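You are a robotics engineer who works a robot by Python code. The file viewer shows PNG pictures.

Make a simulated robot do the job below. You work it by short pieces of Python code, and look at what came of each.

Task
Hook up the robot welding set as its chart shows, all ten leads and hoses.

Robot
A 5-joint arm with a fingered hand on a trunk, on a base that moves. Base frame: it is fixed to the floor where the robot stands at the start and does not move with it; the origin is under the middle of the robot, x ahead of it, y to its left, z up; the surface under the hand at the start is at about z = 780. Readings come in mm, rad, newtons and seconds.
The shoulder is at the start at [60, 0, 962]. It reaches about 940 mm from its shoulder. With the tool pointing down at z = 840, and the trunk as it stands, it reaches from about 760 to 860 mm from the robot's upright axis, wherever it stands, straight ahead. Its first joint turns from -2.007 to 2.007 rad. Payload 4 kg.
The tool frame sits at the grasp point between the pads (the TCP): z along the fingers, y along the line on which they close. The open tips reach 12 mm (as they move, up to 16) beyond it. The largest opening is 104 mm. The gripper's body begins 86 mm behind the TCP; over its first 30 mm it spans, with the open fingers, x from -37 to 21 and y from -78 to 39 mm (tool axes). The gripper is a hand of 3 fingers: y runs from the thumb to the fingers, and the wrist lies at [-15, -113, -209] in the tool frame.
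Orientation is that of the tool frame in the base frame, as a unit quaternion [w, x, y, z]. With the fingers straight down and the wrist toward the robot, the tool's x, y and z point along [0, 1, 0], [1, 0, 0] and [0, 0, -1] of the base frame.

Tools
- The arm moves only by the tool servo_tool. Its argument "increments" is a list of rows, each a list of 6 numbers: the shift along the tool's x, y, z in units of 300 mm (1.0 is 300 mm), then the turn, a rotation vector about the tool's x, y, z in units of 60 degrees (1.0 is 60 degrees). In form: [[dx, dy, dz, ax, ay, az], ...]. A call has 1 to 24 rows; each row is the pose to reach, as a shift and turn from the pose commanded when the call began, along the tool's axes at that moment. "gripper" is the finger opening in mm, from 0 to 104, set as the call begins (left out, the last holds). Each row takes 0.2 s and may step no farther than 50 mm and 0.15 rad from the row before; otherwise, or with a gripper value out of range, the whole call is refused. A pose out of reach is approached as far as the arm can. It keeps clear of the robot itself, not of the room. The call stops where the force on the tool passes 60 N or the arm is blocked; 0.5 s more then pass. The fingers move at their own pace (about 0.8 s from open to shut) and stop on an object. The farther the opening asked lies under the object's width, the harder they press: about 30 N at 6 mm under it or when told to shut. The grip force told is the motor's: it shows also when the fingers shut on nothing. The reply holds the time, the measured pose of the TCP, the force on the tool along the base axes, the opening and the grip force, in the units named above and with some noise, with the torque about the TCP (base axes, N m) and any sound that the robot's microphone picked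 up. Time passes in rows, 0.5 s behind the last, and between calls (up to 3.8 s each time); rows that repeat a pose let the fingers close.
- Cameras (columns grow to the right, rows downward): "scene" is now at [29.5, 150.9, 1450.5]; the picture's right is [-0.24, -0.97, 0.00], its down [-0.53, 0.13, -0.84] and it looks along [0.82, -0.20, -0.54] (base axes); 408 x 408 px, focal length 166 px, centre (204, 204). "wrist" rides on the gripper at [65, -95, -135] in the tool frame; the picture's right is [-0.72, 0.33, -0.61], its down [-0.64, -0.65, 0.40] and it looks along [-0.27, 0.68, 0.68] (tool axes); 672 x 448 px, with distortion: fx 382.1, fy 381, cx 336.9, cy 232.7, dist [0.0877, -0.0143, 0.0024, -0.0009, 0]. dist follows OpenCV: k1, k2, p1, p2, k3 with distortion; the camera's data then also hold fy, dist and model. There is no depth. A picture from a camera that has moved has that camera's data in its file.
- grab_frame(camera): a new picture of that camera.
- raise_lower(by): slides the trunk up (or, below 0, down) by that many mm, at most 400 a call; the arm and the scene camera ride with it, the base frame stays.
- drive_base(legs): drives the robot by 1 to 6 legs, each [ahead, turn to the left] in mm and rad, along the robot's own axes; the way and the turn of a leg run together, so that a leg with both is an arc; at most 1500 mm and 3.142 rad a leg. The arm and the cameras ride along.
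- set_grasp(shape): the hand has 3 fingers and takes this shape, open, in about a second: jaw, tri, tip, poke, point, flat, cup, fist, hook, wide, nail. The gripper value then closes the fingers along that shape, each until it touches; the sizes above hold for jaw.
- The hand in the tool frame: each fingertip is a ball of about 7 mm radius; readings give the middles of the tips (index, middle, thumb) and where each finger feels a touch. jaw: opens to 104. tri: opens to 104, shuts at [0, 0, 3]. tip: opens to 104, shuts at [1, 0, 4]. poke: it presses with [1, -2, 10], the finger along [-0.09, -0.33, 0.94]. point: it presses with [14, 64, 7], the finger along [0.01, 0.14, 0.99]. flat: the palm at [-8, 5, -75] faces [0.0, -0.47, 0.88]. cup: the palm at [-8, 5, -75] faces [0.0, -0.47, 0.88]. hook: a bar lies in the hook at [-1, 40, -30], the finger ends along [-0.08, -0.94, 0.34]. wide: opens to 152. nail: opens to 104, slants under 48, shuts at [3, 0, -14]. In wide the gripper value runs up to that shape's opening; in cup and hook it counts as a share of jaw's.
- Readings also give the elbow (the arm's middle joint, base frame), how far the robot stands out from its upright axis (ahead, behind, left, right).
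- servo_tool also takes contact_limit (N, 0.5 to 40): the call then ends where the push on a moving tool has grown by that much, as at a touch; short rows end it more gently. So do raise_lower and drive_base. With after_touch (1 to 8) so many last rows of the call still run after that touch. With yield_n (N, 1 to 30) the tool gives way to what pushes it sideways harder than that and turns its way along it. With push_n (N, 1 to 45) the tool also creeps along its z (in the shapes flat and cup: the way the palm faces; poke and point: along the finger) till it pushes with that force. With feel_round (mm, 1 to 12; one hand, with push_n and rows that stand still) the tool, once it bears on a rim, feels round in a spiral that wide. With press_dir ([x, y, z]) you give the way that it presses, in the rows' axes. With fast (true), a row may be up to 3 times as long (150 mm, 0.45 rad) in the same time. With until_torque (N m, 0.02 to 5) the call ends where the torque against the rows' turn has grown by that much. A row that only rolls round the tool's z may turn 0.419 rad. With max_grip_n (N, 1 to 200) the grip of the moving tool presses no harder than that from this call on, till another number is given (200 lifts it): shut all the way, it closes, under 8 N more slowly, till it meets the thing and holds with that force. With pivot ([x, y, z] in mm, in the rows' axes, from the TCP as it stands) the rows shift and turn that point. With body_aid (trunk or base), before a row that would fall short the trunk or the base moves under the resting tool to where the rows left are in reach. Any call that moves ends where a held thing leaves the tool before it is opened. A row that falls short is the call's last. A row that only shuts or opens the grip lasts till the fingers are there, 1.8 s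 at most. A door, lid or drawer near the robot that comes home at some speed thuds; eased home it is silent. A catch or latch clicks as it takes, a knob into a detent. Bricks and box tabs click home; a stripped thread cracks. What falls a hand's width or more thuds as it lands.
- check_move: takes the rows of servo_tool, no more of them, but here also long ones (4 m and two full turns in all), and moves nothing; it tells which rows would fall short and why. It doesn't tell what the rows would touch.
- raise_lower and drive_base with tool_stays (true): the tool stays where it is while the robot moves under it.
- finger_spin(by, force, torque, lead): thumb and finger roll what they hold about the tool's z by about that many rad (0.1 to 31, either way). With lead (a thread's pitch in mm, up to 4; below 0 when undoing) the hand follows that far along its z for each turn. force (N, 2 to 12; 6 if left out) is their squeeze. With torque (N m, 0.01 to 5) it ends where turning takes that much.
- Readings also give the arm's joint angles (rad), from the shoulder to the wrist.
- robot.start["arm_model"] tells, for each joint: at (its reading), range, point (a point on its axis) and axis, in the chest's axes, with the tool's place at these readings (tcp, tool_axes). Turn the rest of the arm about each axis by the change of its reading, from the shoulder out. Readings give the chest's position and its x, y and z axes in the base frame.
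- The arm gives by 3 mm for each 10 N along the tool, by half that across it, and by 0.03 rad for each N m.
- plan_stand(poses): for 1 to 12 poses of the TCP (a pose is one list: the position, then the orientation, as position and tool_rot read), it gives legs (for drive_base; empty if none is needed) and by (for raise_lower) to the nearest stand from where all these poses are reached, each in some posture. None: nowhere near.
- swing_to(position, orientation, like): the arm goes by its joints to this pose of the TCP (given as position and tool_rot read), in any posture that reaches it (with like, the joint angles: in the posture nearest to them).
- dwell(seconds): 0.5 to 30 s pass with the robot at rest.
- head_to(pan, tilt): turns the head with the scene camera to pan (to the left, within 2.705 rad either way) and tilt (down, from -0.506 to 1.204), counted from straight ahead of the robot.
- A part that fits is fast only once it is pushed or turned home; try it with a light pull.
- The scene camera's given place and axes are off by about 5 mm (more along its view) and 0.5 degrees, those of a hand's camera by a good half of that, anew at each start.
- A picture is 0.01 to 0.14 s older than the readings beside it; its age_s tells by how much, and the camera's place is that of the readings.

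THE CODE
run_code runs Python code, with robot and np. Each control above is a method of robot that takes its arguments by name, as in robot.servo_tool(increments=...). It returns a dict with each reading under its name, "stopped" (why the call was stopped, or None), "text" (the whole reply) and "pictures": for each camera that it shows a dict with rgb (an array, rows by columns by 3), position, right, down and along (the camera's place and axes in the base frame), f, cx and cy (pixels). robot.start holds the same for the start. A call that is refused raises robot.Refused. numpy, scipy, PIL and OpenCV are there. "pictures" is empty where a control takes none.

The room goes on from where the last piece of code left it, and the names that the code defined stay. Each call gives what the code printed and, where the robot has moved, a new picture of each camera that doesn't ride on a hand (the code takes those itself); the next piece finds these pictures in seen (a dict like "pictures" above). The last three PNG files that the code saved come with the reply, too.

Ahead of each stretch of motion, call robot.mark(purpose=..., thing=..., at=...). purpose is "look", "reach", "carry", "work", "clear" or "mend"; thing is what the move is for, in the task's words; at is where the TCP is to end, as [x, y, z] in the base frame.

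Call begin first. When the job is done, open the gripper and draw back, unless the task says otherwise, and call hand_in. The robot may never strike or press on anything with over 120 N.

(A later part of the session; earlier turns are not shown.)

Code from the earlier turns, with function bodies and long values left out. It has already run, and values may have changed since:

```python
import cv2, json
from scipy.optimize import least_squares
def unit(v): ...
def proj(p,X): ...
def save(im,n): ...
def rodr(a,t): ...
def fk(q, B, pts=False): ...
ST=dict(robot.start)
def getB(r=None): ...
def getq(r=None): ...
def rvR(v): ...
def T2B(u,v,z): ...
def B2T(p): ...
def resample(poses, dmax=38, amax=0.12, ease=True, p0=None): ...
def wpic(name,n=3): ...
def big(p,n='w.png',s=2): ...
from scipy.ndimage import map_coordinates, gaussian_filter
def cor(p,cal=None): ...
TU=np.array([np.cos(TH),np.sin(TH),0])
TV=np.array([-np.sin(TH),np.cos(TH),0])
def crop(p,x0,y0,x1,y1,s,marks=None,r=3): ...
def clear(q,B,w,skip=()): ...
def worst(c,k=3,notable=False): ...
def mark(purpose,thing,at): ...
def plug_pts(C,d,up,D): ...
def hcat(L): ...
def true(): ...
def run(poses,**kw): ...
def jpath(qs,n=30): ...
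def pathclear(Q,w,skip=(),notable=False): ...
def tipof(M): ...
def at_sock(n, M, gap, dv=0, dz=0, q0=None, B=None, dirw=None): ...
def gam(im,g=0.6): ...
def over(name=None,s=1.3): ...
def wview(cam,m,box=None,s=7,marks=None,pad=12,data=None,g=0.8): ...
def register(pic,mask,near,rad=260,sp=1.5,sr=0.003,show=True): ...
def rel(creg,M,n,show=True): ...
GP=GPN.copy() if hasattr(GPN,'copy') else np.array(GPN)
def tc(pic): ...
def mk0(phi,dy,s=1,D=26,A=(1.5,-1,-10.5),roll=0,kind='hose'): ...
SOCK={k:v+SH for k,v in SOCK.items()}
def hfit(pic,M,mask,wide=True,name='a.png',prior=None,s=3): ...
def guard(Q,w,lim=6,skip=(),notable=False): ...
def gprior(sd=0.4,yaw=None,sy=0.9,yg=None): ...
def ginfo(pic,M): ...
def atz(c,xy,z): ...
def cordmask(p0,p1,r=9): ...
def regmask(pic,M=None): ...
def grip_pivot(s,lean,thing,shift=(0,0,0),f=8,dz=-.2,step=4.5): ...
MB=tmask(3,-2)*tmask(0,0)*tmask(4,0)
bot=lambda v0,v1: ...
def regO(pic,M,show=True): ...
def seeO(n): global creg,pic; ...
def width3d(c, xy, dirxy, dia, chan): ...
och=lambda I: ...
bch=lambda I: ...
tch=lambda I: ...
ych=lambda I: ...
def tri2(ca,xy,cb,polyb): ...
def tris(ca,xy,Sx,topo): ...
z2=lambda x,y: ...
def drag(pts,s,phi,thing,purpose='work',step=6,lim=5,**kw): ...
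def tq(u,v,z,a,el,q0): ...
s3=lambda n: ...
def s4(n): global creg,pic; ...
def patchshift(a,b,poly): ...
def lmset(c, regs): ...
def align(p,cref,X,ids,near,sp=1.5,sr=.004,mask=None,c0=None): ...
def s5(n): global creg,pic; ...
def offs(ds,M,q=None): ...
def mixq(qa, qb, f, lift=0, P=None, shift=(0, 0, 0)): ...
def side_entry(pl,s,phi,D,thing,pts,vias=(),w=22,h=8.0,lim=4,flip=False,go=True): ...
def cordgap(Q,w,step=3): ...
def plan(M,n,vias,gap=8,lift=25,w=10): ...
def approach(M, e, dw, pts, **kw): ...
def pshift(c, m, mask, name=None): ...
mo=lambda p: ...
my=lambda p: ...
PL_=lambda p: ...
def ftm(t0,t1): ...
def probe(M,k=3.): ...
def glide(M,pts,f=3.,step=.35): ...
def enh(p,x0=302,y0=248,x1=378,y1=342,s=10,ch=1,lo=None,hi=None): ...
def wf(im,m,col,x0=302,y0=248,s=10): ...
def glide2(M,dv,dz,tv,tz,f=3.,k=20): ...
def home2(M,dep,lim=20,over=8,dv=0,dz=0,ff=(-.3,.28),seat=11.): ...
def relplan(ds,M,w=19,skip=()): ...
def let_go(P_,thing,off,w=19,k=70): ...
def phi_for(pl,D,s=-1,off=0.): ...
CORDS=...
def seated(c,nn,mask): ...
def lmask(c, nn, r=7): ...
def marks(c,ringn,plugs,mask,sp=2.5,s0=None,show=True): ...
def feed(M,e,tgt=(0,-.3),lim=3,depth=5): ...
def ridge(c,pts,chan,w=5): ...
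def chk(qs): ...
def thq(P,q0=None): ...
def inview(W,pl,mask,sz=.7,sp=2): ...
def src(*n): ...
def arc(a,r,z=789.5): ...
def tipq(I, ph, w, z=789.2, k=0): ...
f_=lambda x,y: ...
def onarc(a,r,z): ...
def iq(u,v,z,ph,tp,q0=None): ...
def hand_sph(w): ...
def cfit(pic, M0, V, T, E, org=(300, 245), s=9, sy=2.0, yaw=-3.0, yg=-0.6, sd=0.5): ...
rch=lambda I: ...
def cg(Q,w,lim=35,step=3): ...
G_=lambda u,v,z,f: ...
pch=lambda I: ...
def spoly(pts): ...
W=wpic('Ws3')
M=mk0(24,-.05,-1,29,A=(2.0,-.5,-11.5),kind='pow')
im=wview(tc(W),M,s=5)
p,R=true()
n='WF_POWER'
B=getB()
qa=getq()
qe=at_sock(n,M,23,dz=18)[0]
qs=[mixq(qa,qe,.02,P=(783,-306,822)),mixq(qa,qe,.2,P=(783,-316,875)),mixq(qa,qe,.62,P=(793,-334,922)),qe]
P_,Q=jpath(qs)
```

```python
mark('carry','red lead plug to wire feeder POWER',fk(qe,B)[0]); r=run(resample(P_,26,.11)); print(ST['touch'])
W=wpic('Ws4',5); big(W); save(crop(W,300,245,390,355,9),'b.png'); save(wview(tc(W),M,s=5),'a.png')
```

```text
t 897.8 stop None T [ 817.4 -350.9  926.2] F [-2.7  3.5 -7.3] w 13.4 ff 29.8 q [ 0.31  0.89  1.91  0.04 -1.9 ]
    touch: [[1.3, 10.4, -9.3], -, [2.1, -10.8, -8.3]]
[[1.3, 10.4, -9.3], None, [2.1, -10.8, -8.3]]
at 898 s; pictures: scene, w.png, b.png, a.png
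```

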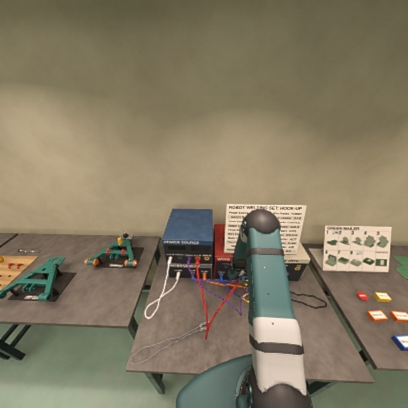

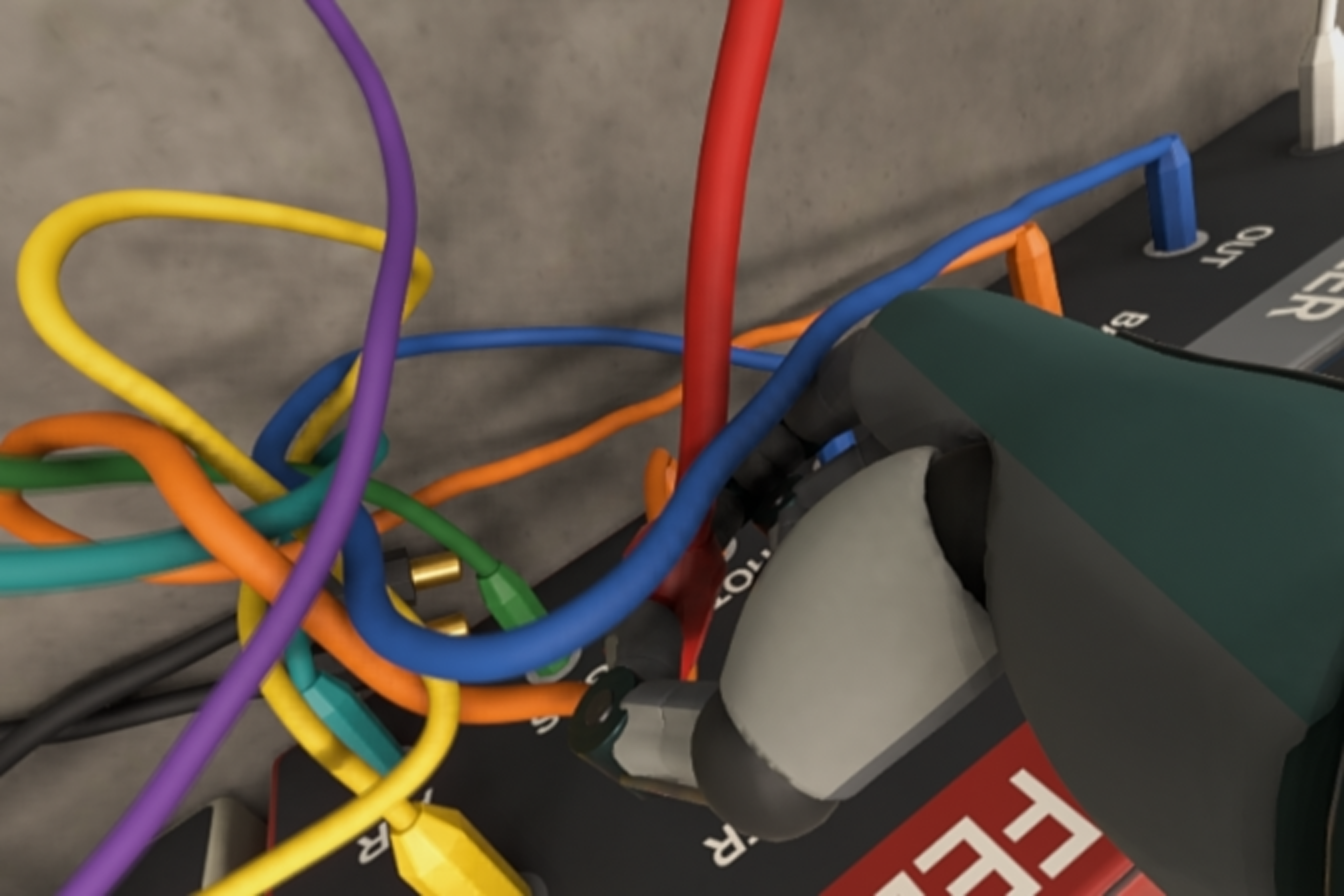

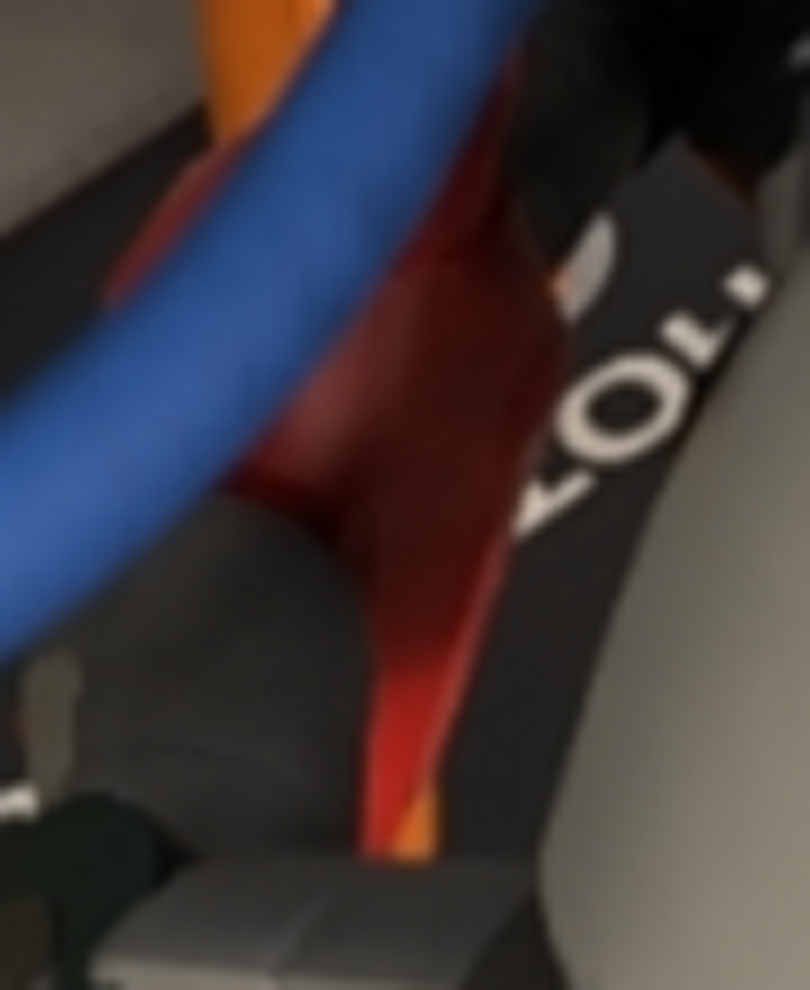

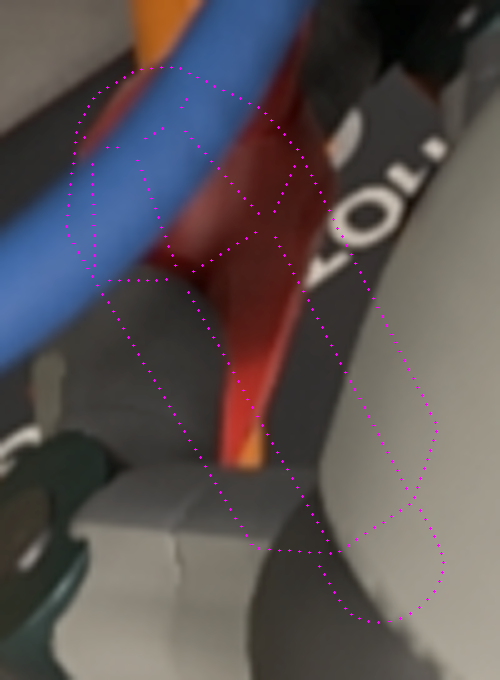

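```python
c=cor(W); p,R=true(); print('tool axes (u,v,z)',[B2T(R[:,i]).round(2).tolist() for i in range(3)])
def tl(X): return (R.T@(T2B(*X)-p)).round(0)
for xy,d in [((1100,175),(1,-.4)),((950,250),(1,-.6)),((820,335),(1,-1)),((740,440),(.7,-1)),((690,510),(.5,-1)),((640,580),(1,-.9)),((560,637),(1,-.5)),((470,660),(1,0)),((375,615),(.5,1)),((362,545),(0,1)),((295,410),(1,-1)),((480,340),(1,-.1)),((620,338),(1,.1))]:
    X,wd=width3d(c,xy,d,7,bch); print('blue',xy,X,wd,tl(X))
for xy,d in [((752,20),(-.25,1)),((725,150),(-.15,1)),((710,280),(0,1)),((705,400),(0,1))]:
    X,wd=width3d(c,xy,d,9,rch); print('red',xy,X,wd,tl(X))
save(gam(crop(W,300,245,390,355,9),.55) if True else 0,'b.png'); S=over('Sx19',1.6)
```

```text
tool axes (u,v,z) [[-0.91, -0.3, -0.27], [-0.06, 0.76, -0.65], [0.4, -0.58, -0.71]]
blue (1100, 175) [ 809. -142.  878.] 10.6 [-41. 189. -89.]
blue (950, 250) [ 799. -210.  884.] 11.4 [-13. 134. -58.]
blue (820, 335) [ 785. -279.  917.] 14.2 [ 11.  61. -47.]
blue (740, 440) [ 764. -329.  973.] 22.2 [ 30. -12. -67.]
blue (690, 510) [ 777. -339.  961.] 19.8 [ 25. -12. -47.]
blue (640, 580) [ 771. -354.  977.] 23.3 [ 30. -34. -52.]
blue (560, 637) [ 770. -368.  980.] 24.7 [ 35. -46. -47.]
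blue (470, 660) [ 768. -380.  976.] 25.6 [ 41. -53. -38.]
blue (375, 615) [ 771. -394.  942.] 22.3 [ 52. -42.  -4.]
blue (362, 545) [ 770. -393.  913.] 18.6 [ 60. -22.  15.]
blue (295, 410) [ 750. -394.  863.] 15.3 [93. 11. 43.]
blue (480, 340) [ 773. -340.  798.] 10.1 [73. 93. 67.]
blue (620, 338) [ 795. -297.  808.] 9.6 [ 37. 118.  44.]
red (752, 20) [ 715. -283.  937.] 25.6 [ 71.  49. -88.]
red (725, 150) [ 731. -297.  938.] 24.6 [ 60.  37. -74.]
red (710, 280) [ 749. -311.  943.] 24.2 [ 47.  22. -62.]
red (705, 400) [ 765. -325.  951.] 24.4 [ 34.   5. -53.]
at 898 s; pictures: b.png, o2.png
```

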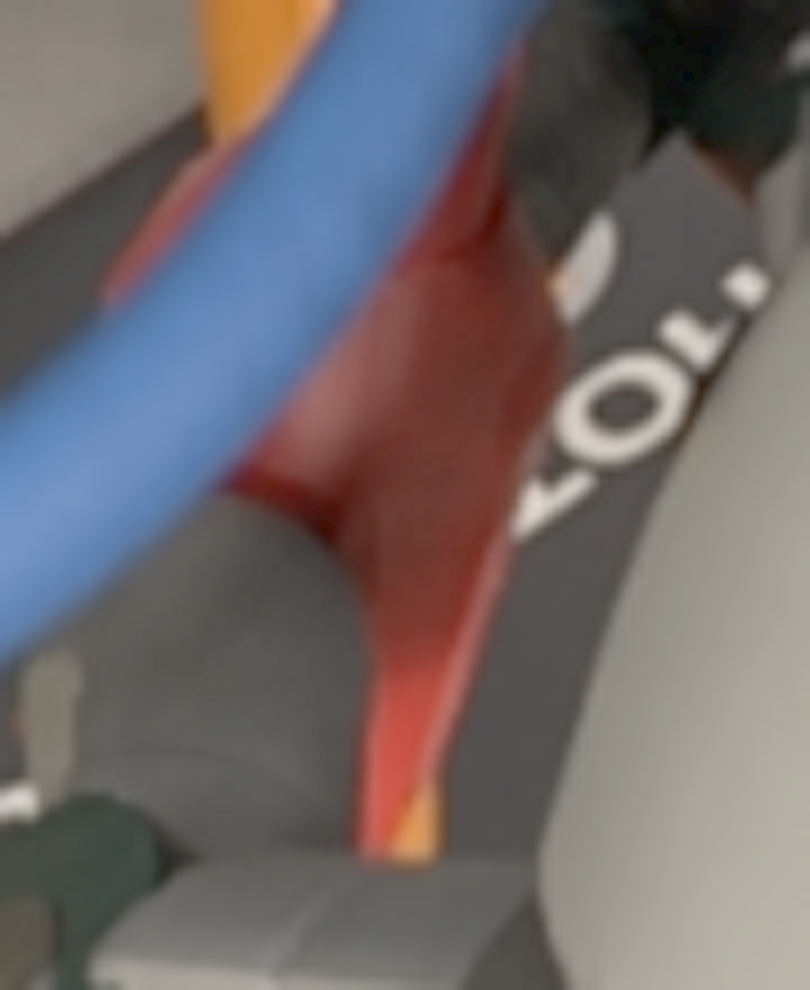

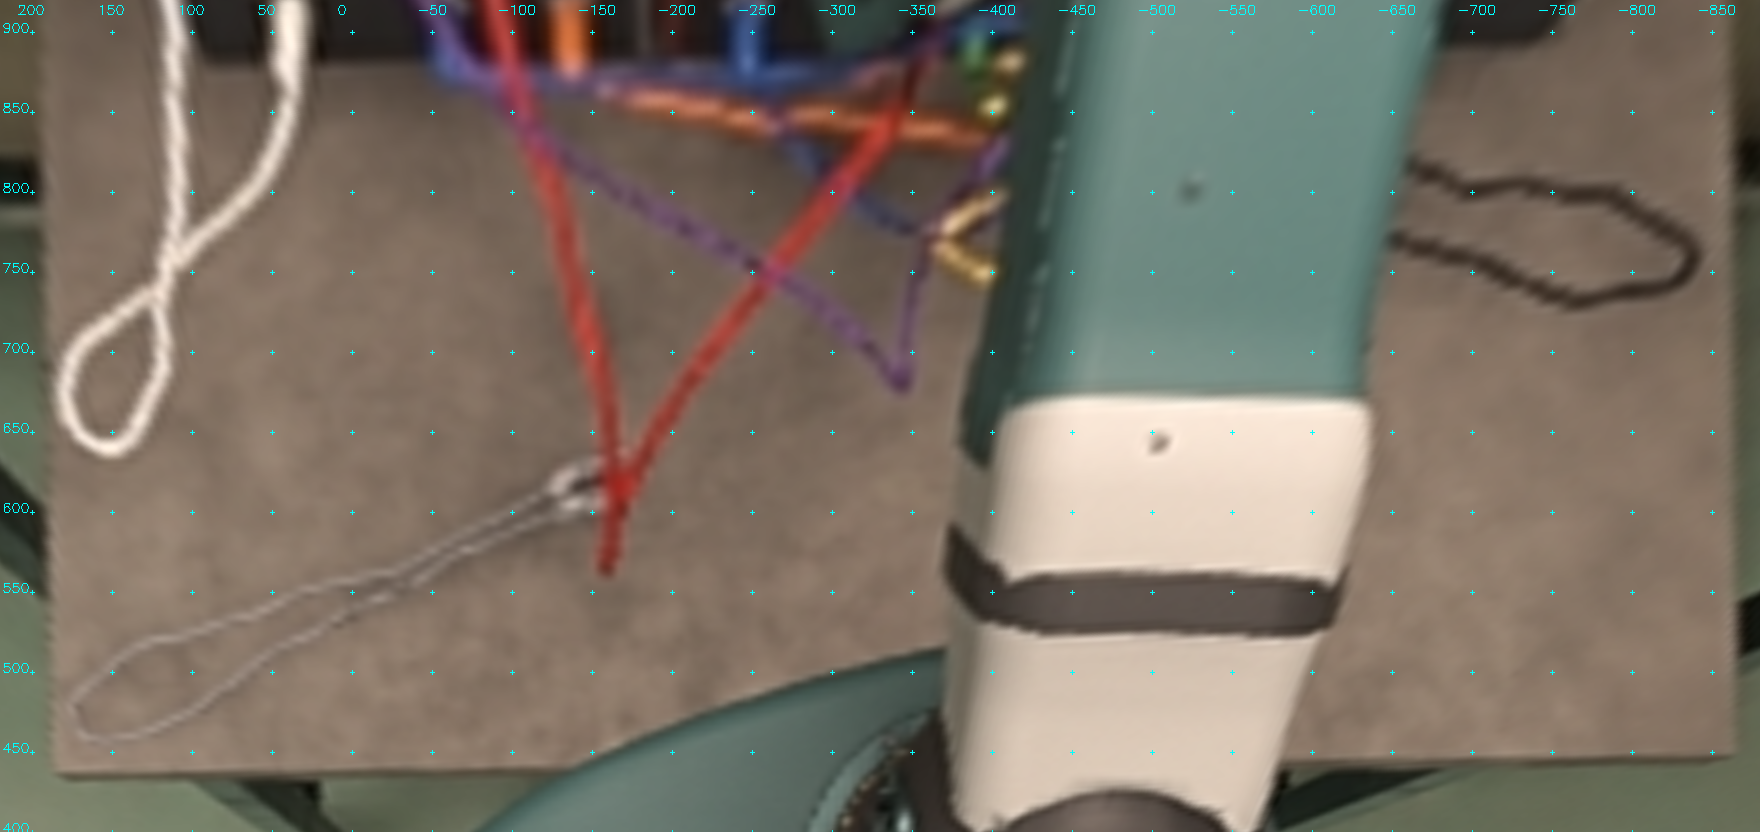

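```python
for xy,d in [((540,703),(1,-.1)),((490,706),(1,0)),((400,680),(1,.8)),((335,620),(1,1)),((210,520),(.8,1)),((80,428),(1,0)),((210,575),(1,-.1)),((500,470),(1,-.4)),((620,420),(1,-.45))]:
    X,wd=width3d(c,xy,d,7,och); print('or',xy,X,wd,tl(X))
ims=[]
for f in (50,60,70):
    m=mk0(f,-.03,-1,30,A=(2.5,-.5,-10.5),kind='pow'); cam=tc(W); im=gam(crop(W,285,215,395,385,5),.6).copy()
    for uv in proj(cam,plug_pts(*m)[0]): cv2.circle(im,(int((uv[0]-285+.5)*5),int((uv[1]-215+.5)*5)),2,(0,255,0),-1)
    ims.append(im); print(f,B2T(p+R@tipof(m)).round(0),B2T(R@m[1]).round(2))
save(hcat(ims),'a.png'); save(cv2.resize(S['rgb'][235:320,185:290],None,fx=10,fy=10,interpolation=cv2.INTER_CUBIC),'s.png')
```

```text
or (540, 703) [ 812. -381.  936.] 17.3 [ 12. -30.   9.]
or (490, 706) [ 790. -385.  958.] 21.5 [ 27. -46. -13.]
or (400, 680) [ 789. -400.  937.] 20.8 [ 39. -44.  10.]
or (335, 620) [ 768. -400.  942.] 23.1 [ 56. -46.  -2.]
or (210, 520) [ 743. -403.  938.] 25.4 [ 81. -44.  -8.]
or (80, 428) [ 730. -426.  882.] 17.2 [115. -25.  40.]
or (210, 575) [ 797. -454.  800.] 10.7 [ 85.   4. 142.]
or (500, 470) [ 795. -360.  857.] 11.8 [43. 38. 46.]
or (620, 420) [ 805. -319.  849.] 10.8 [24. 74. 32.]
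50 [ 854. -357.  917.] [ 0.9  -0.27 -0.35]
60 [ 850. -362.  911.] [ 0.81 -0.37 -0.46]
70 [ 844. -367.  907.] [ 0.69 -0.46 -0.55]
at 898 s; pictures: a.png, s.png
```

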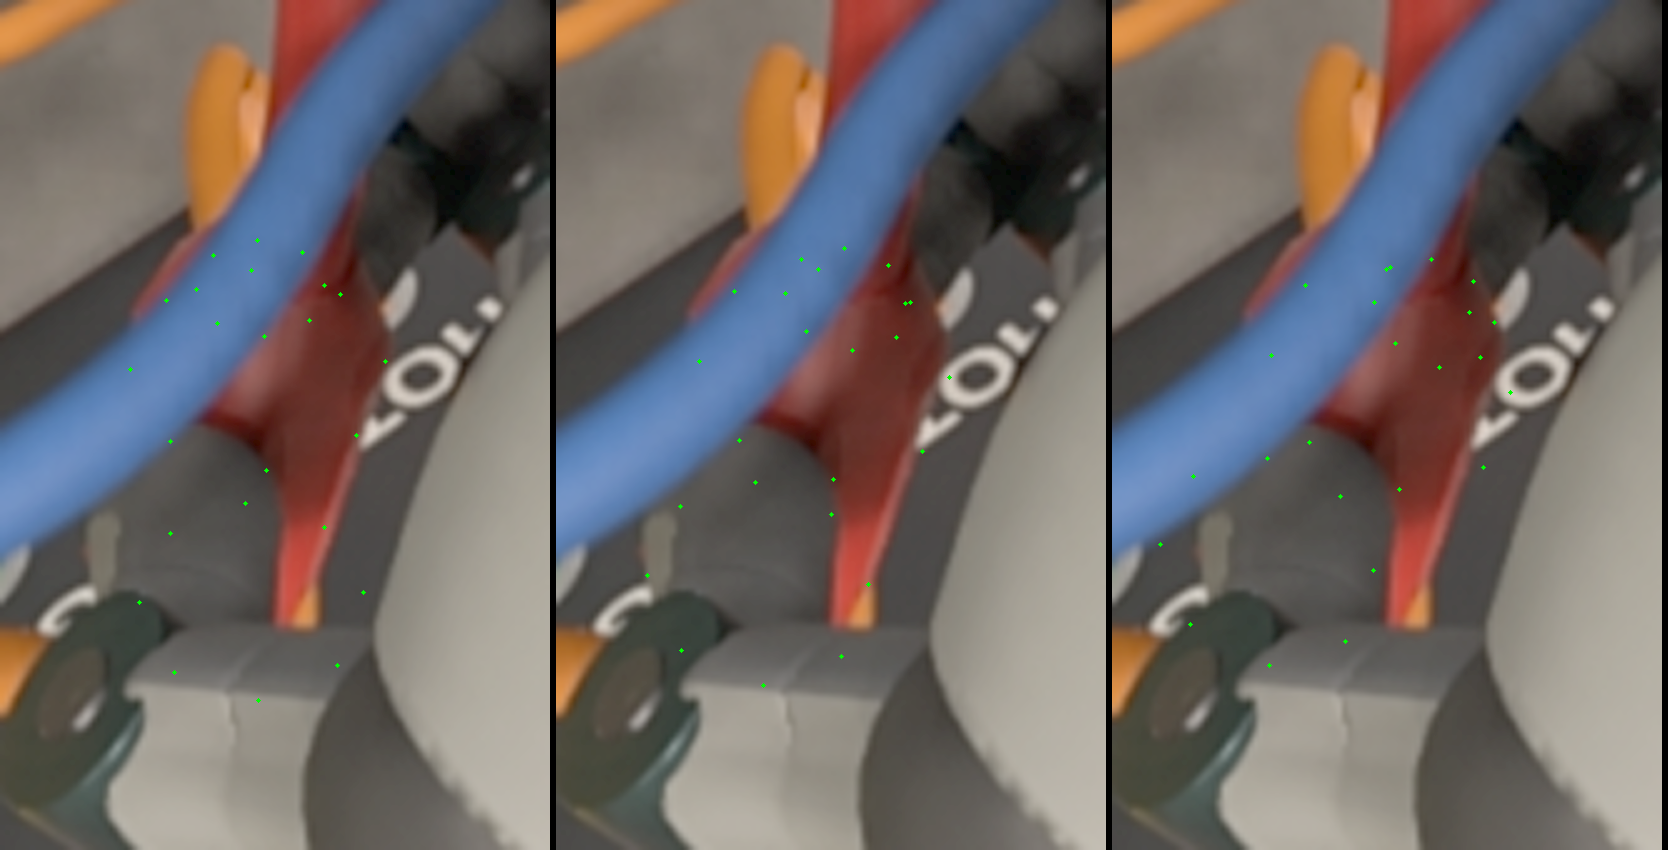

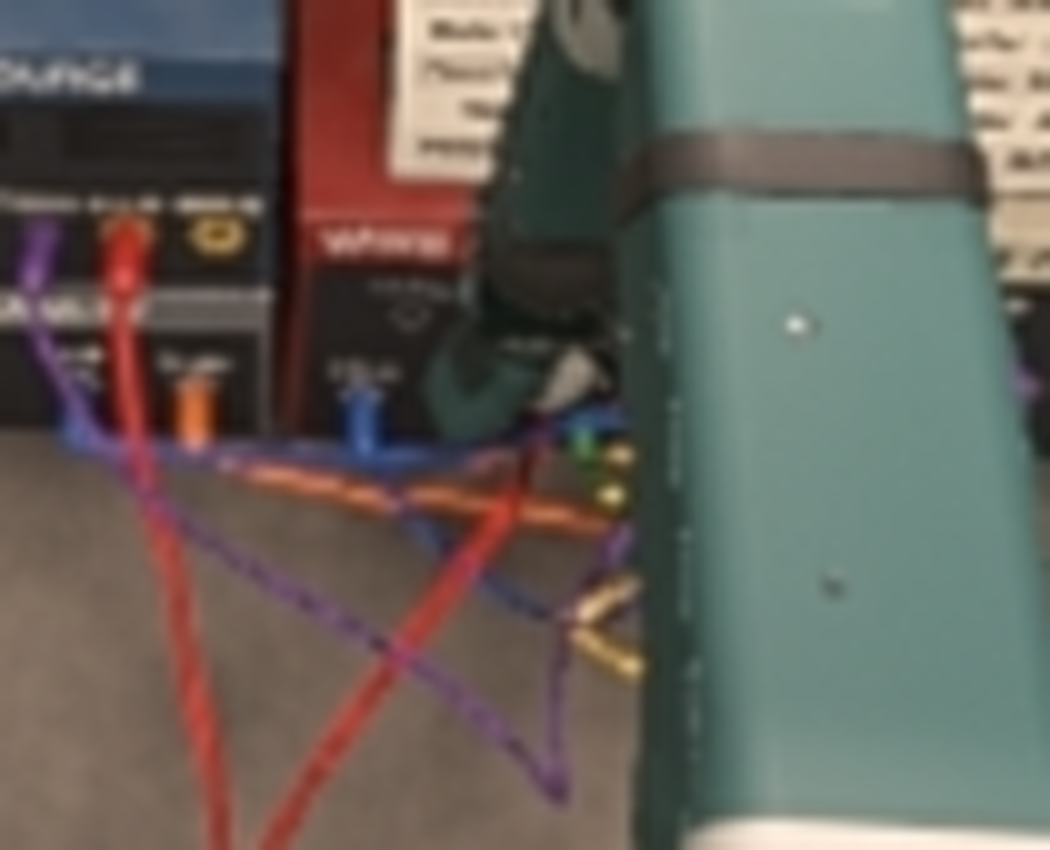

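```python
M=mk0(59,-.03,-1,30,A=(2.5,-.5,-10.5),kind='pow'); B=getB(); qa=getq()
qb=qa.copy(); qb[3]+=.33; qb[4]+=.1
qs=[mixq(qa,qb,.5,P=(785,-334,912)),mixq(qa,qb,1,P=(757,-326,888))]
for q in qs: pp,RR=fk(q,B); print(q.round(2),B2T(pp+RR@tipof(M)).round(0),B2T(RR@M[1]).round(2),'cam',B2T(pp+RR@np.array([65,-95,-135])).round(0),worst(clear(q,B,16),2))
P_,Q=jpath(qs); guard(Q,16); mark('mend','orange hose, shed it from the red plug',fk(qs[-1],B)[0]); r=run(resample(P_,12,.06)); print(ST['touch'])
W=wpic('Ws5',5); big(W); save(gam(crop(W,300,245,390,355,9),.6),'b.png')
q,e=at_sock(n,M,-17.5); print(q.round(2),e,worst(clear(q,B,16),3),fk(q,B)[1][2,1])
```

```text
[ 0.29  0.96  1.84  0.22 -1.84] [ 820. -354.  882.] [ 0.72 -0.38 -0.58] cam [ 706. -353. 1056.] [('WF_CRASH', 69.0, 27), ('WF_HOT', 69.9, 2)]
[ 0.27  1.03  1.77  0.38 -1.8 ] [ 786. -347.  852.] [ 0.6  -0.4  -0.69] cam [ 702. -343. 1043.] [('WF', 76.5, 50), ('WF_HOT', 77.1, 19)]
path [('WF', 58.3, (19, 0)), ('WF_CRASH', 61.6, (25, 0)), ('WF_HOT', 69.1, (2, 22))]
t 900.0 stop None T [ 761.5 -333.4  875.7] F [-0.1 -0.8 -2. ] w 13.3 ff 29.5 q [ 0.27  1.03  1.77  0.37 -1.79]
    touch: [[0.9, 10.2, -10.0], -, [2.5, -11.2, -7.9]]
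[[0.9, 10.2, -10.0], None, [2.5, -11.2, -7.9]]
[ 0.31  1.04  2.01 -0.64 -2.41] 3.8153851437050644e-13 [('WF', 24.8, 24), ('WF_HOT', 40.8, 5), ('WF_CRASH', 53.1, 26)] -0.8436162164131543
at 900 s; pictures: scene, w.png, b.png
```

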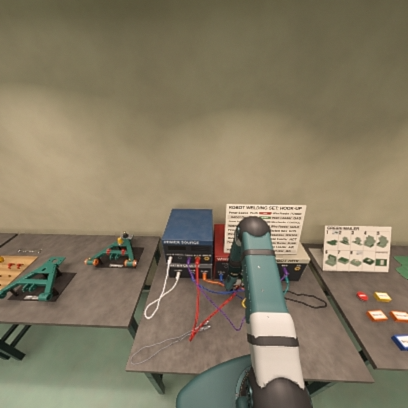

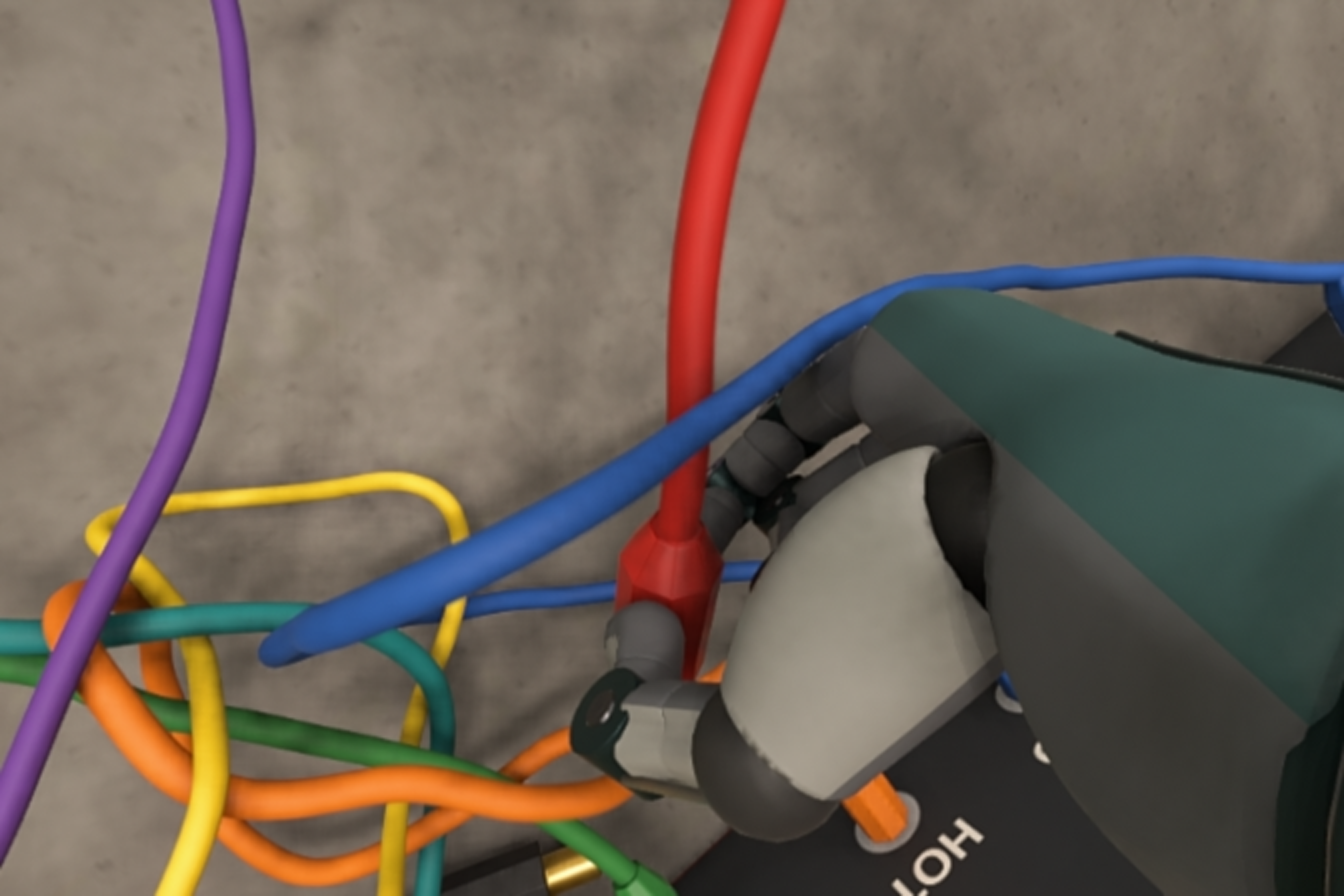

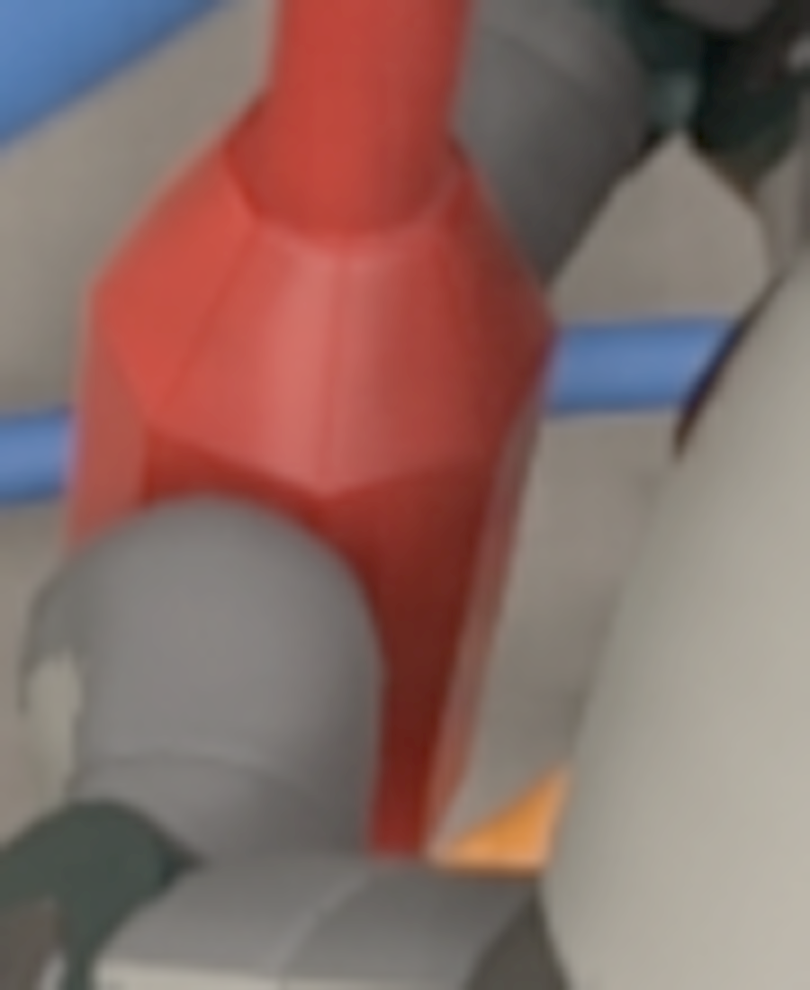

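```python
V=[(92,292),(148,422),(325,497),(497,455),(555,330)]; T=[(222,152),(255,215),(345,255),None,(465,160)]; E=[(0,(68,540)),(3,(425,840)),(4,(468,780)),(1,(143,500))]
M=cfit(W,M,V,T,E); save(wview(tc(W),M,s=6),'a.png')
c=cor(W); p,R=true(); print('tip',B2T(p+R@tipof(M)).round(0),proj(tc(W),tipof(M)[None])*2)
for xy,d in [((590,797),(1,-.3)),((520,805),(1,.1)),((400,781),(1,0)),((270,797),(1,-.1)),((130,745),(.7,1)),((545,752),(1,-.6)),((320,870),(1,0))]:
    X,wd=width3d(c,xy,d,7,och); print('or',xy,X,wd)
for xy,d in [((1150,268),(1,0)),((800,350),(1,-.7)),((620,480),(1,-.6)),((500,550),(1,-.5)),((380,603),(1,-.4)),((540,598),(1,-.1))]:
    X,wd=width3d(c,xy,d,7,bch); print('blue',xy,X,wd)
for xy,d in [((752,20),(-.3,1)),((712,170),(-.2,1)),((692,330),(0,1)),((683,500),(-.1,1))]:
    X,wd=width3d(c,xy,d,9,rch); print('red',xy,X,wd)
print('tail',B2T(p+R@(M[0]-M[1]*46)).round(0))
```

```text
cost 6.5 sd [0.38 0.57 0.76 0.32 1.16 0.7 ]   A [  5.3  -1.1 -12.6] D 27.5 phi 53.3 yaw -3.0 tip [-21.3  -4.5  23.4]
tip [ 787. -346.  860.] [[652.495 697.582]]
or (590, 797) [ 778. -367.  897.] 18.7
or (520, 805) [ 756. -372.  925.] 24.3
or (400, 781) [ 743. -385.  922.] 24.2
or (270, 797) [ 736. -407.  903.] 21.6
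or (130, 745) [ 720. -440.  848.] 20.9
or (545, 752) [ 787. -377.  841.] 13.2
or (320, 870) [ 779. -442.  824.] 14.8
blue (1150, 268) [ 789. -131.  841.] 10.8
blue (800, 350) [ 730. -276.  898.] 16.1
blue (620, 480) [ 722. -330.  939.] 23.3
blue (500, 550) [ 718. -350.  946.] 26.1
blue (380, 603) [ 715. -366.  944.] 26.9
blue (540, 598) [ 764. -356.  794.] 10.6
red (752, 20) [ 673. -261.  919.] 25.6
red (712, 170) [ 690. -280.  915.] 24.6
red (692, 330) [ 712. -298.  910.] 23.5
red (683, 500) [ 741. -317.  896.] 21.2
tail [ 744. -321.  899.]
at 901 s; pictures: a.png
```

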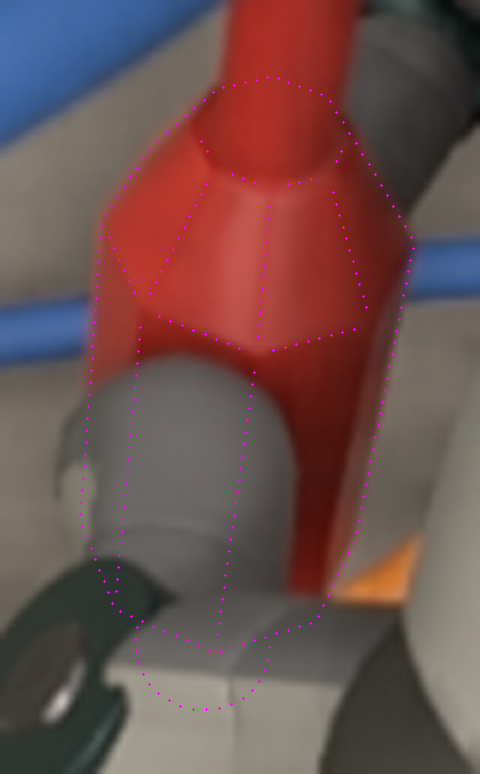

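```python
CORDS['ohot']=([(835,-310,836),(812,-333,856),(788,-366,880),(765,-376,905),(750,-388,905),(742,-410,888)],3.5)
B=getB(); qa=getq(); qe=at_sock(n,M,22,dz=12)[0]; print(qe.round(2))
qs=[mixq(qa,qe,.03,P=(750,-316,916)),mixq(qa,qe,.4,P=(755,-320,944)),mixq(qa,qe,.85,P=(783,-336,944)),qe]
P_,Q=jpath(qs); X=np.array([T2B(*x) for x in CORDS['ohot'][0]]); X=np.vstack([np.linspace(a,b,15) for a,b in zip(X[:-1],X[1:])])
print([(B2T(pp+RR@tipof(M)).round(0).tolist(),round(np.linalg.norm(X-(pp+RR@tipof(M)),axis=1).min())) for pp,RR in P_[::12]]); print(cg(Q,14,20)['ohot'] if 'ohot' in cg(Q,14,20) else None)
guard(Q,14); mark('carry','red lead plug to wire feeder POWER',fk(qe,B)[0]); r=run(resample(P_,18,.09)); print(ST['touch'])
W=wpic('Ws6',5); big(W); save(gam(crop(W,300,245,390,355,9),.6),'b.png'); save(wview(tc(W),M,s=6),'a.png')
```

```text
[ 0.3   0.95  2.11 -0.55 -2.33]
[([787.0, -346.0, 860.0], 16), ([784.0, -336.0, 883.0], 25), ([775.0, -334.0, 897.0], 36), ([779.0, -333.0, 910.0], 41), ([788.0, -332.0, 921.0], 49), ([796.0, -332.0, 926.0], 55), ([804.0, -334.0, 929.0], 59), ([812.0, -337.0, 932.0], 63), ([821.0, -340.0, 936.0], 70), ([835.0, -342.0, 937.0], 77), ([859.0, -345.0, 929.0], 85)]
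((18.0, 27), 0)
path [('WF', 57.6, (24, 120)), ('WF_HOT', 61.8, (2, 120)), ('WF_CRASH', 62.3, (24, 120))]
t 904.3 stop None T [ 826.3 -347.   924.5] F [ 0.5  0.2 -1.2] w 12.9 ff 29.6 q [ 0.3   0.95  2.11 -0.55 -2.34]
    touch: [[0.9, 11.3, -12.5], -, [2.1, -11.2, -11.3]]
[[0.9, 11.3, -12.5], None, [2.1, -11.2, -11.3]]
at 904 s; pictures: scene, w.png, b.png, a.png
```

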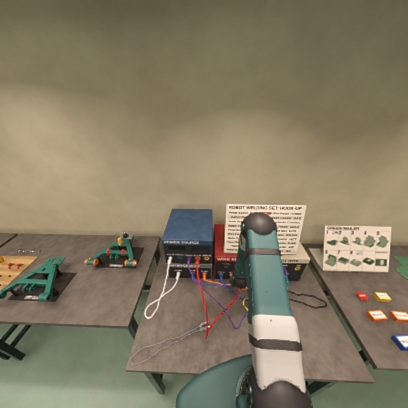

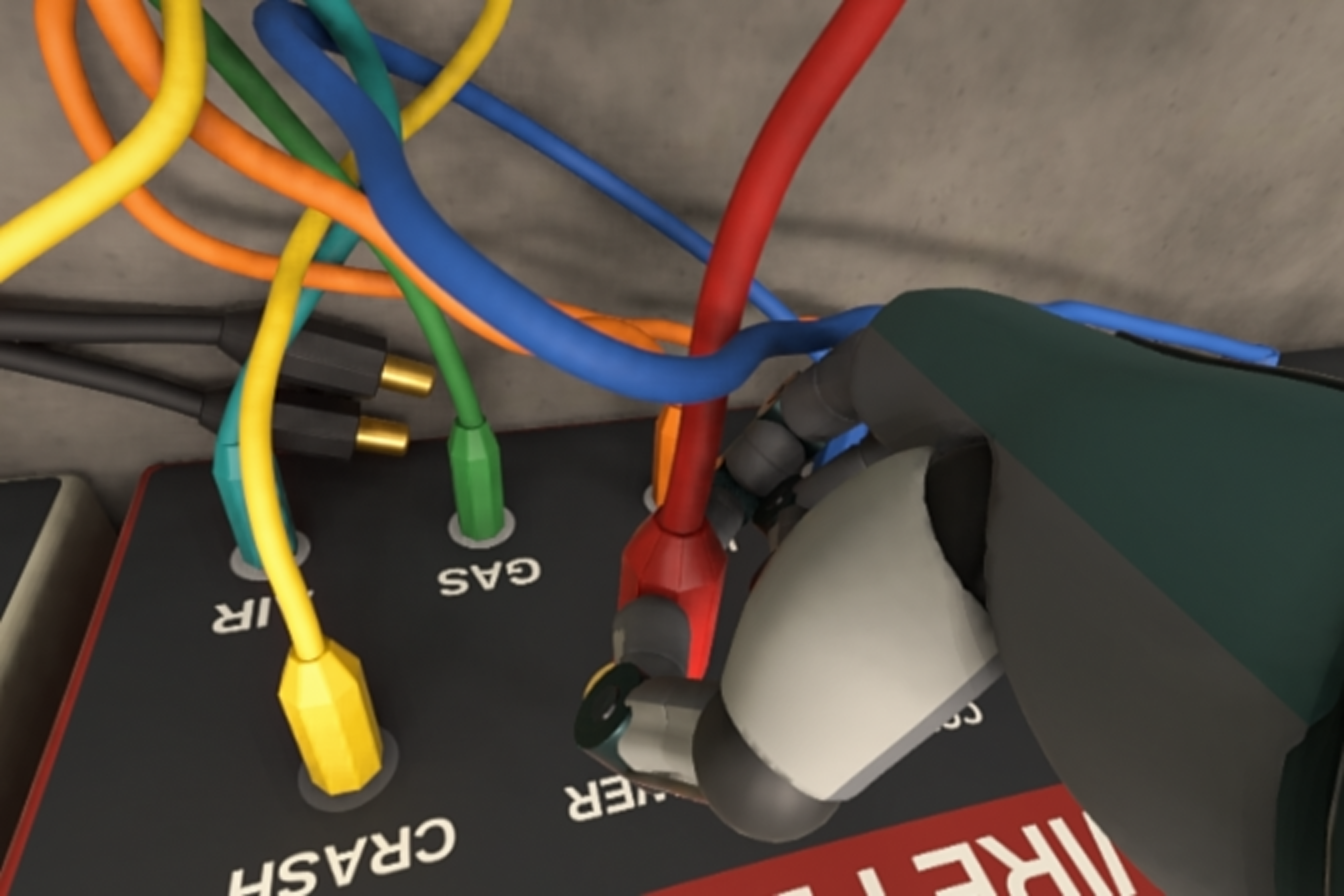

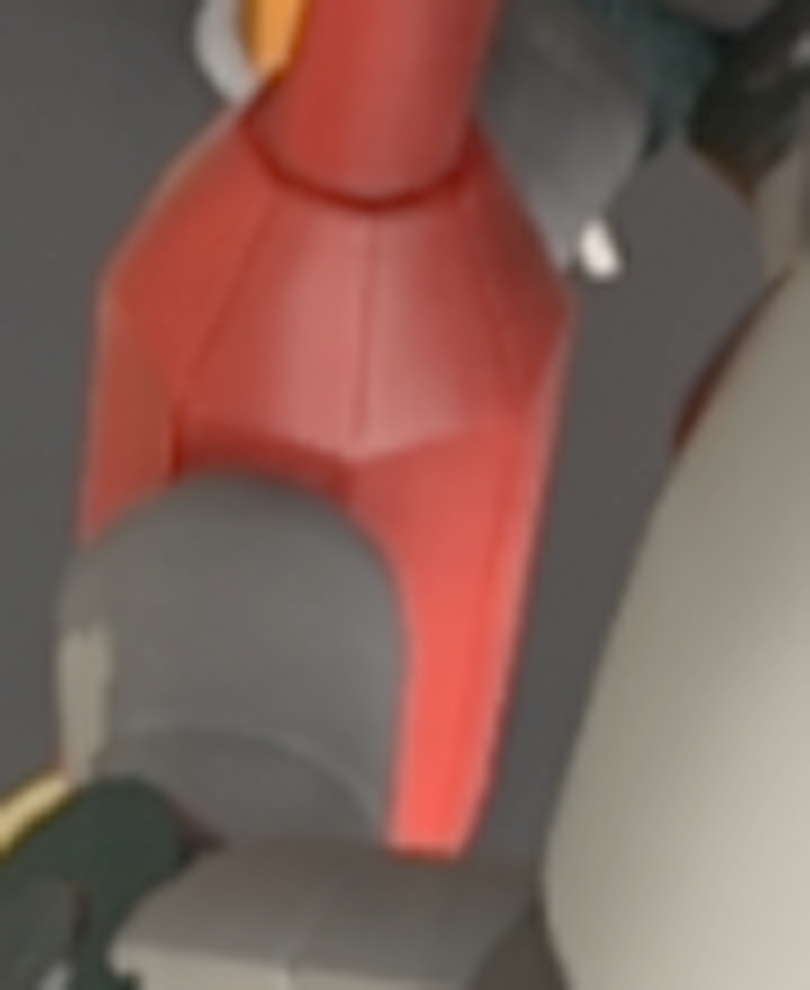

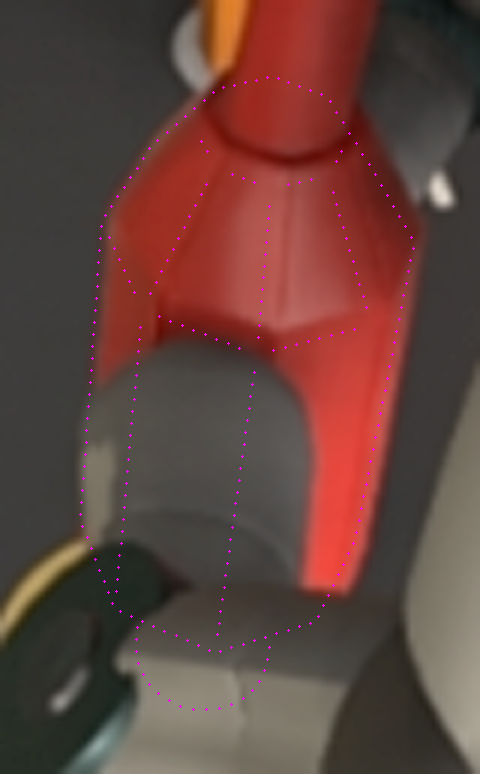

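```python
import inspect
def cfit2(pic,M0,V,T,E,F=(),org=(300,245),s=9,sy=2.,yaw=-3.,yg=-.6,sd=.5):
    cam=tc(pic); cv=lambda a:(np.array(a,float)+.5)/s-.5+np.array(org); best=None
    C0,d0,u0,D=M0; e1=unit(np.cross(u0,d0)); e2=np.cross(d0,e1); G0=C0-d0*36
    def mod(x): Rr=rvR(np.radians(x[3]*e1+x[4]*e2))@rodr(d0,np.radians(x[5])); d=Rr@d0; return G0+x[:3]+d*36,d,Rr@e2,D
    pr=gprior(sd=sd,sy=sy,yaw=yaw,yg=yg)
    for sg in (1,-1):
      for k in range(8):
        def res(x):
            m=mod(x); P=proj(cam,plug_pts(*m)[0]); ix=lambda i:(k+sg*i)%8; o=[]
            for i,a in enumerate(V):
                if a is not None: o+=list((P[8+ix(i)]-cv(a))/.5)
            for i,a in enumerate(T):
                if a is not None: o+=list((P[16+ix(i)]-cv(a))/.8)
            for i,a in F: o+=list((P[ix(i)]-cv(a))/1.2)
            for i,a in E:
                t=unit(P[ix(i)]-P[8+ix(i)]); w=cv(a)-P[8+ix(i)]; o.append((t[0]*w[1]-t[1]*w[0])/.3)
            return np.r_[o,pr(m),x[5]/60]
        o=least_squares(res,np.zeros(6),loss='soft_l1')
        if best is None or o.cost<best[0].cost: best=(o,)
    o=best[0]; m=mod(o.x); print('cost',round(o.cost,1),'sd',np.sqrt(np.diag(np.linalg.inv(o.jac.T@o.jac))).round(2),end=''); ginfo(pic,m); return m
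V=[(103,290),(178,415),(355,462),(522,420),(573,312)]; T=[(243,122),(278,188),(375,215),(458,185),(480,130)]; E=[(0,(80,535)),(1,(172,475)),(2,(350,500)),(3,(455,790)),(4,(492,775)),(4,(535,545))]
pic=W
Ma=cfit2(W,M,V,T,E,F=[(4,(492,778))]); Mb=cfit2(W,M,V,T,E,F=[(4,(492,778))],sy=6,sd=1.)
MT_=MB*cordmask((683,515),(700,400),13); Mc=hfit(W,Ma,MT_,wide=False,prior=gprior(sd=.4,sy=2,yg=-.6,yaw=-3),name='b.png',s=4)
save(wview(tc(W),Ma,s=6),'a.png')
cr=register(pic,regmask(pic,Ma),SOCK[n],rad=200)
for m in (Ma,Mb,Mc): rel(cr,m,n)
print(ST['fingertips'])
```

```text
cost 11.0 sd [0.38 0.55 0.71 0.39 1.03 0.61]   A [  4.7  -1.1 -13.1] D 26.6 phi 51.4 yaw -6.8 tip [-22.2  -7.2  21.4]
cost 9.4 sd [0.49 0.74 0.93 0.44 1.32 0.6 ]   A [  4.6  -1.7 -13.2] D 26.2 phi 51.3 yaw -7.2 tip [-22.   -8.1  20.9]
   cost 1.28   A [  4.8  -1.1 -13. ] D 25.9 phi 52.6 yaw -3.5 tip [-21.3  -4.6  21.5]
reg [2.1 0.9 0.9] [ 0.   -0.05  0.17] sd [0. 0. 0.] 4364 3.2
   tip(depth,left,up) [-21.3   0.5  15.4] dir [-0.7  3.5]
   tip(depth,left,up) [-21.8   0.1  16.2] dir [-1.   3.9]
   tip(depth,left,up) [-22.    1.4  12.9] dir [0.6 0.5]
[[3.2, 14.9, -12.7], [-8.3, -3.3, -58.1], [4.1, -15.6, -15.0]]
at 904 s; pictures: b.png, a.png
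```

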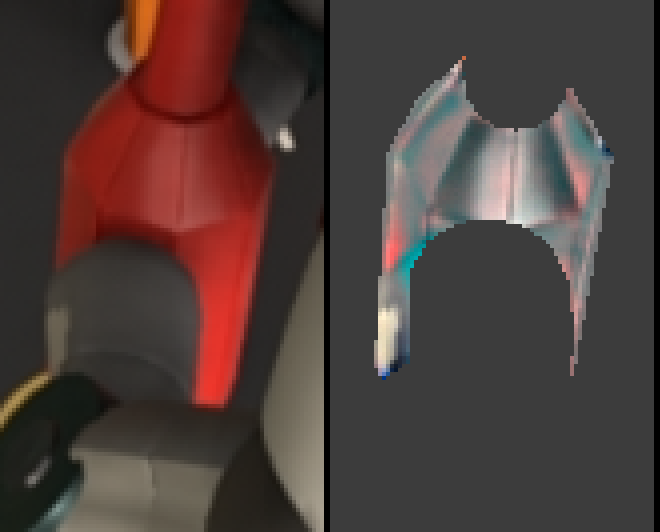

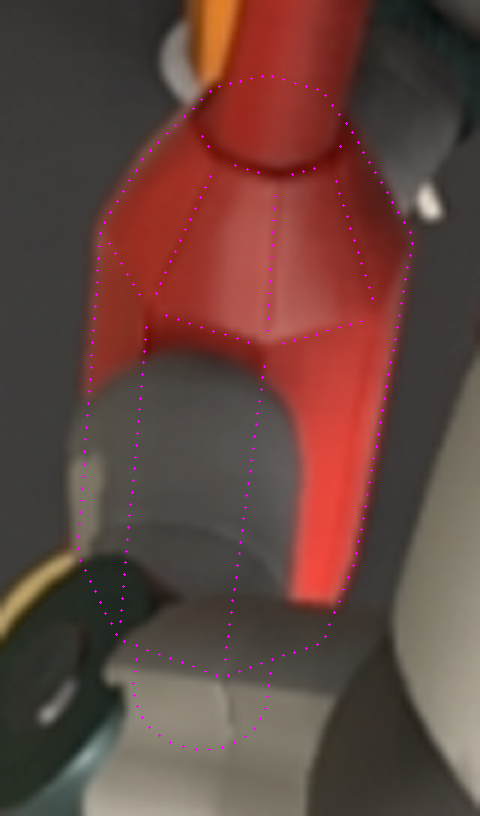

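```python
W2=wpic('Ws6b',10); I=W2['rgb'].astype(float); Rr=I[...,0]-I[...,2]
def edge_row(y,x0,x1):
    xs=np.arange(x0,x1,.05); pr_=map_coordinates(I[...,0],[np.full(len(xs),y),xs],order=3); hi=pr_[:40].max(); lo=pr_[-20:].mean(); i=np.where(pr_>(hi+lo)/2)[0][-1]; return xs[i]
ys=np.arange(300,340); xs=[]
for y in ys:
    x=300+(573+(y-245-312/9)*9*(492-573)/(778-312))/9; xs.append(edge_row(y,x-4.5,x+3))
xs=np.array(xs); k=np.polyfit(ys[:25],xs[:25],1); print(np.round(xs-np.polyval(k,ys),2))
for m in (Ma,Mb,Mc): P=proj(tc(W),plug_pts(*m)[0]); print(P[:8][np.argsort(-P[:8,0])[:3]].round(1).tolist(), P[:8][np.argsort(P[:8,0])[:2]].round(1).tolist())
save(gam(crop(W2,298,305,368,350,16),.6),'b.png')
```

```text
[ 0.12  0.05 -0.07 -0.09 -0.01 -0.04 -0.06 -0.03 -0.    0.03  0.   -0.02  0.01 -0.01  0.02  0.04  0.12  0.05  0.03  0.01  0.03 -0.09 -0.06 -0.03 -0.    0.03
 -0.1  -0.12 -0.09 -0.01 -0.08 -0.06 -0.08 -0.25 -0.47 -0.64 -0.67 -0.84 -0.96 -0.88]
[[353.8, 331.8], [348.3, 345.6], [346.0, 318.7]] [[307.4, 331.0], [314.3, 345.1]]
[[353.7, 332.6], [348.2, 346.3], [345.7, 319.5]] [[307.1, 331.8], [314.0, 318.9]]
[[353.9, 327.6], [348.7, 341.9], [345.9, 314.3]] [[307.8, 327.8], [314.3, 314.3]]
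at 906 s; pictures: b.png
```

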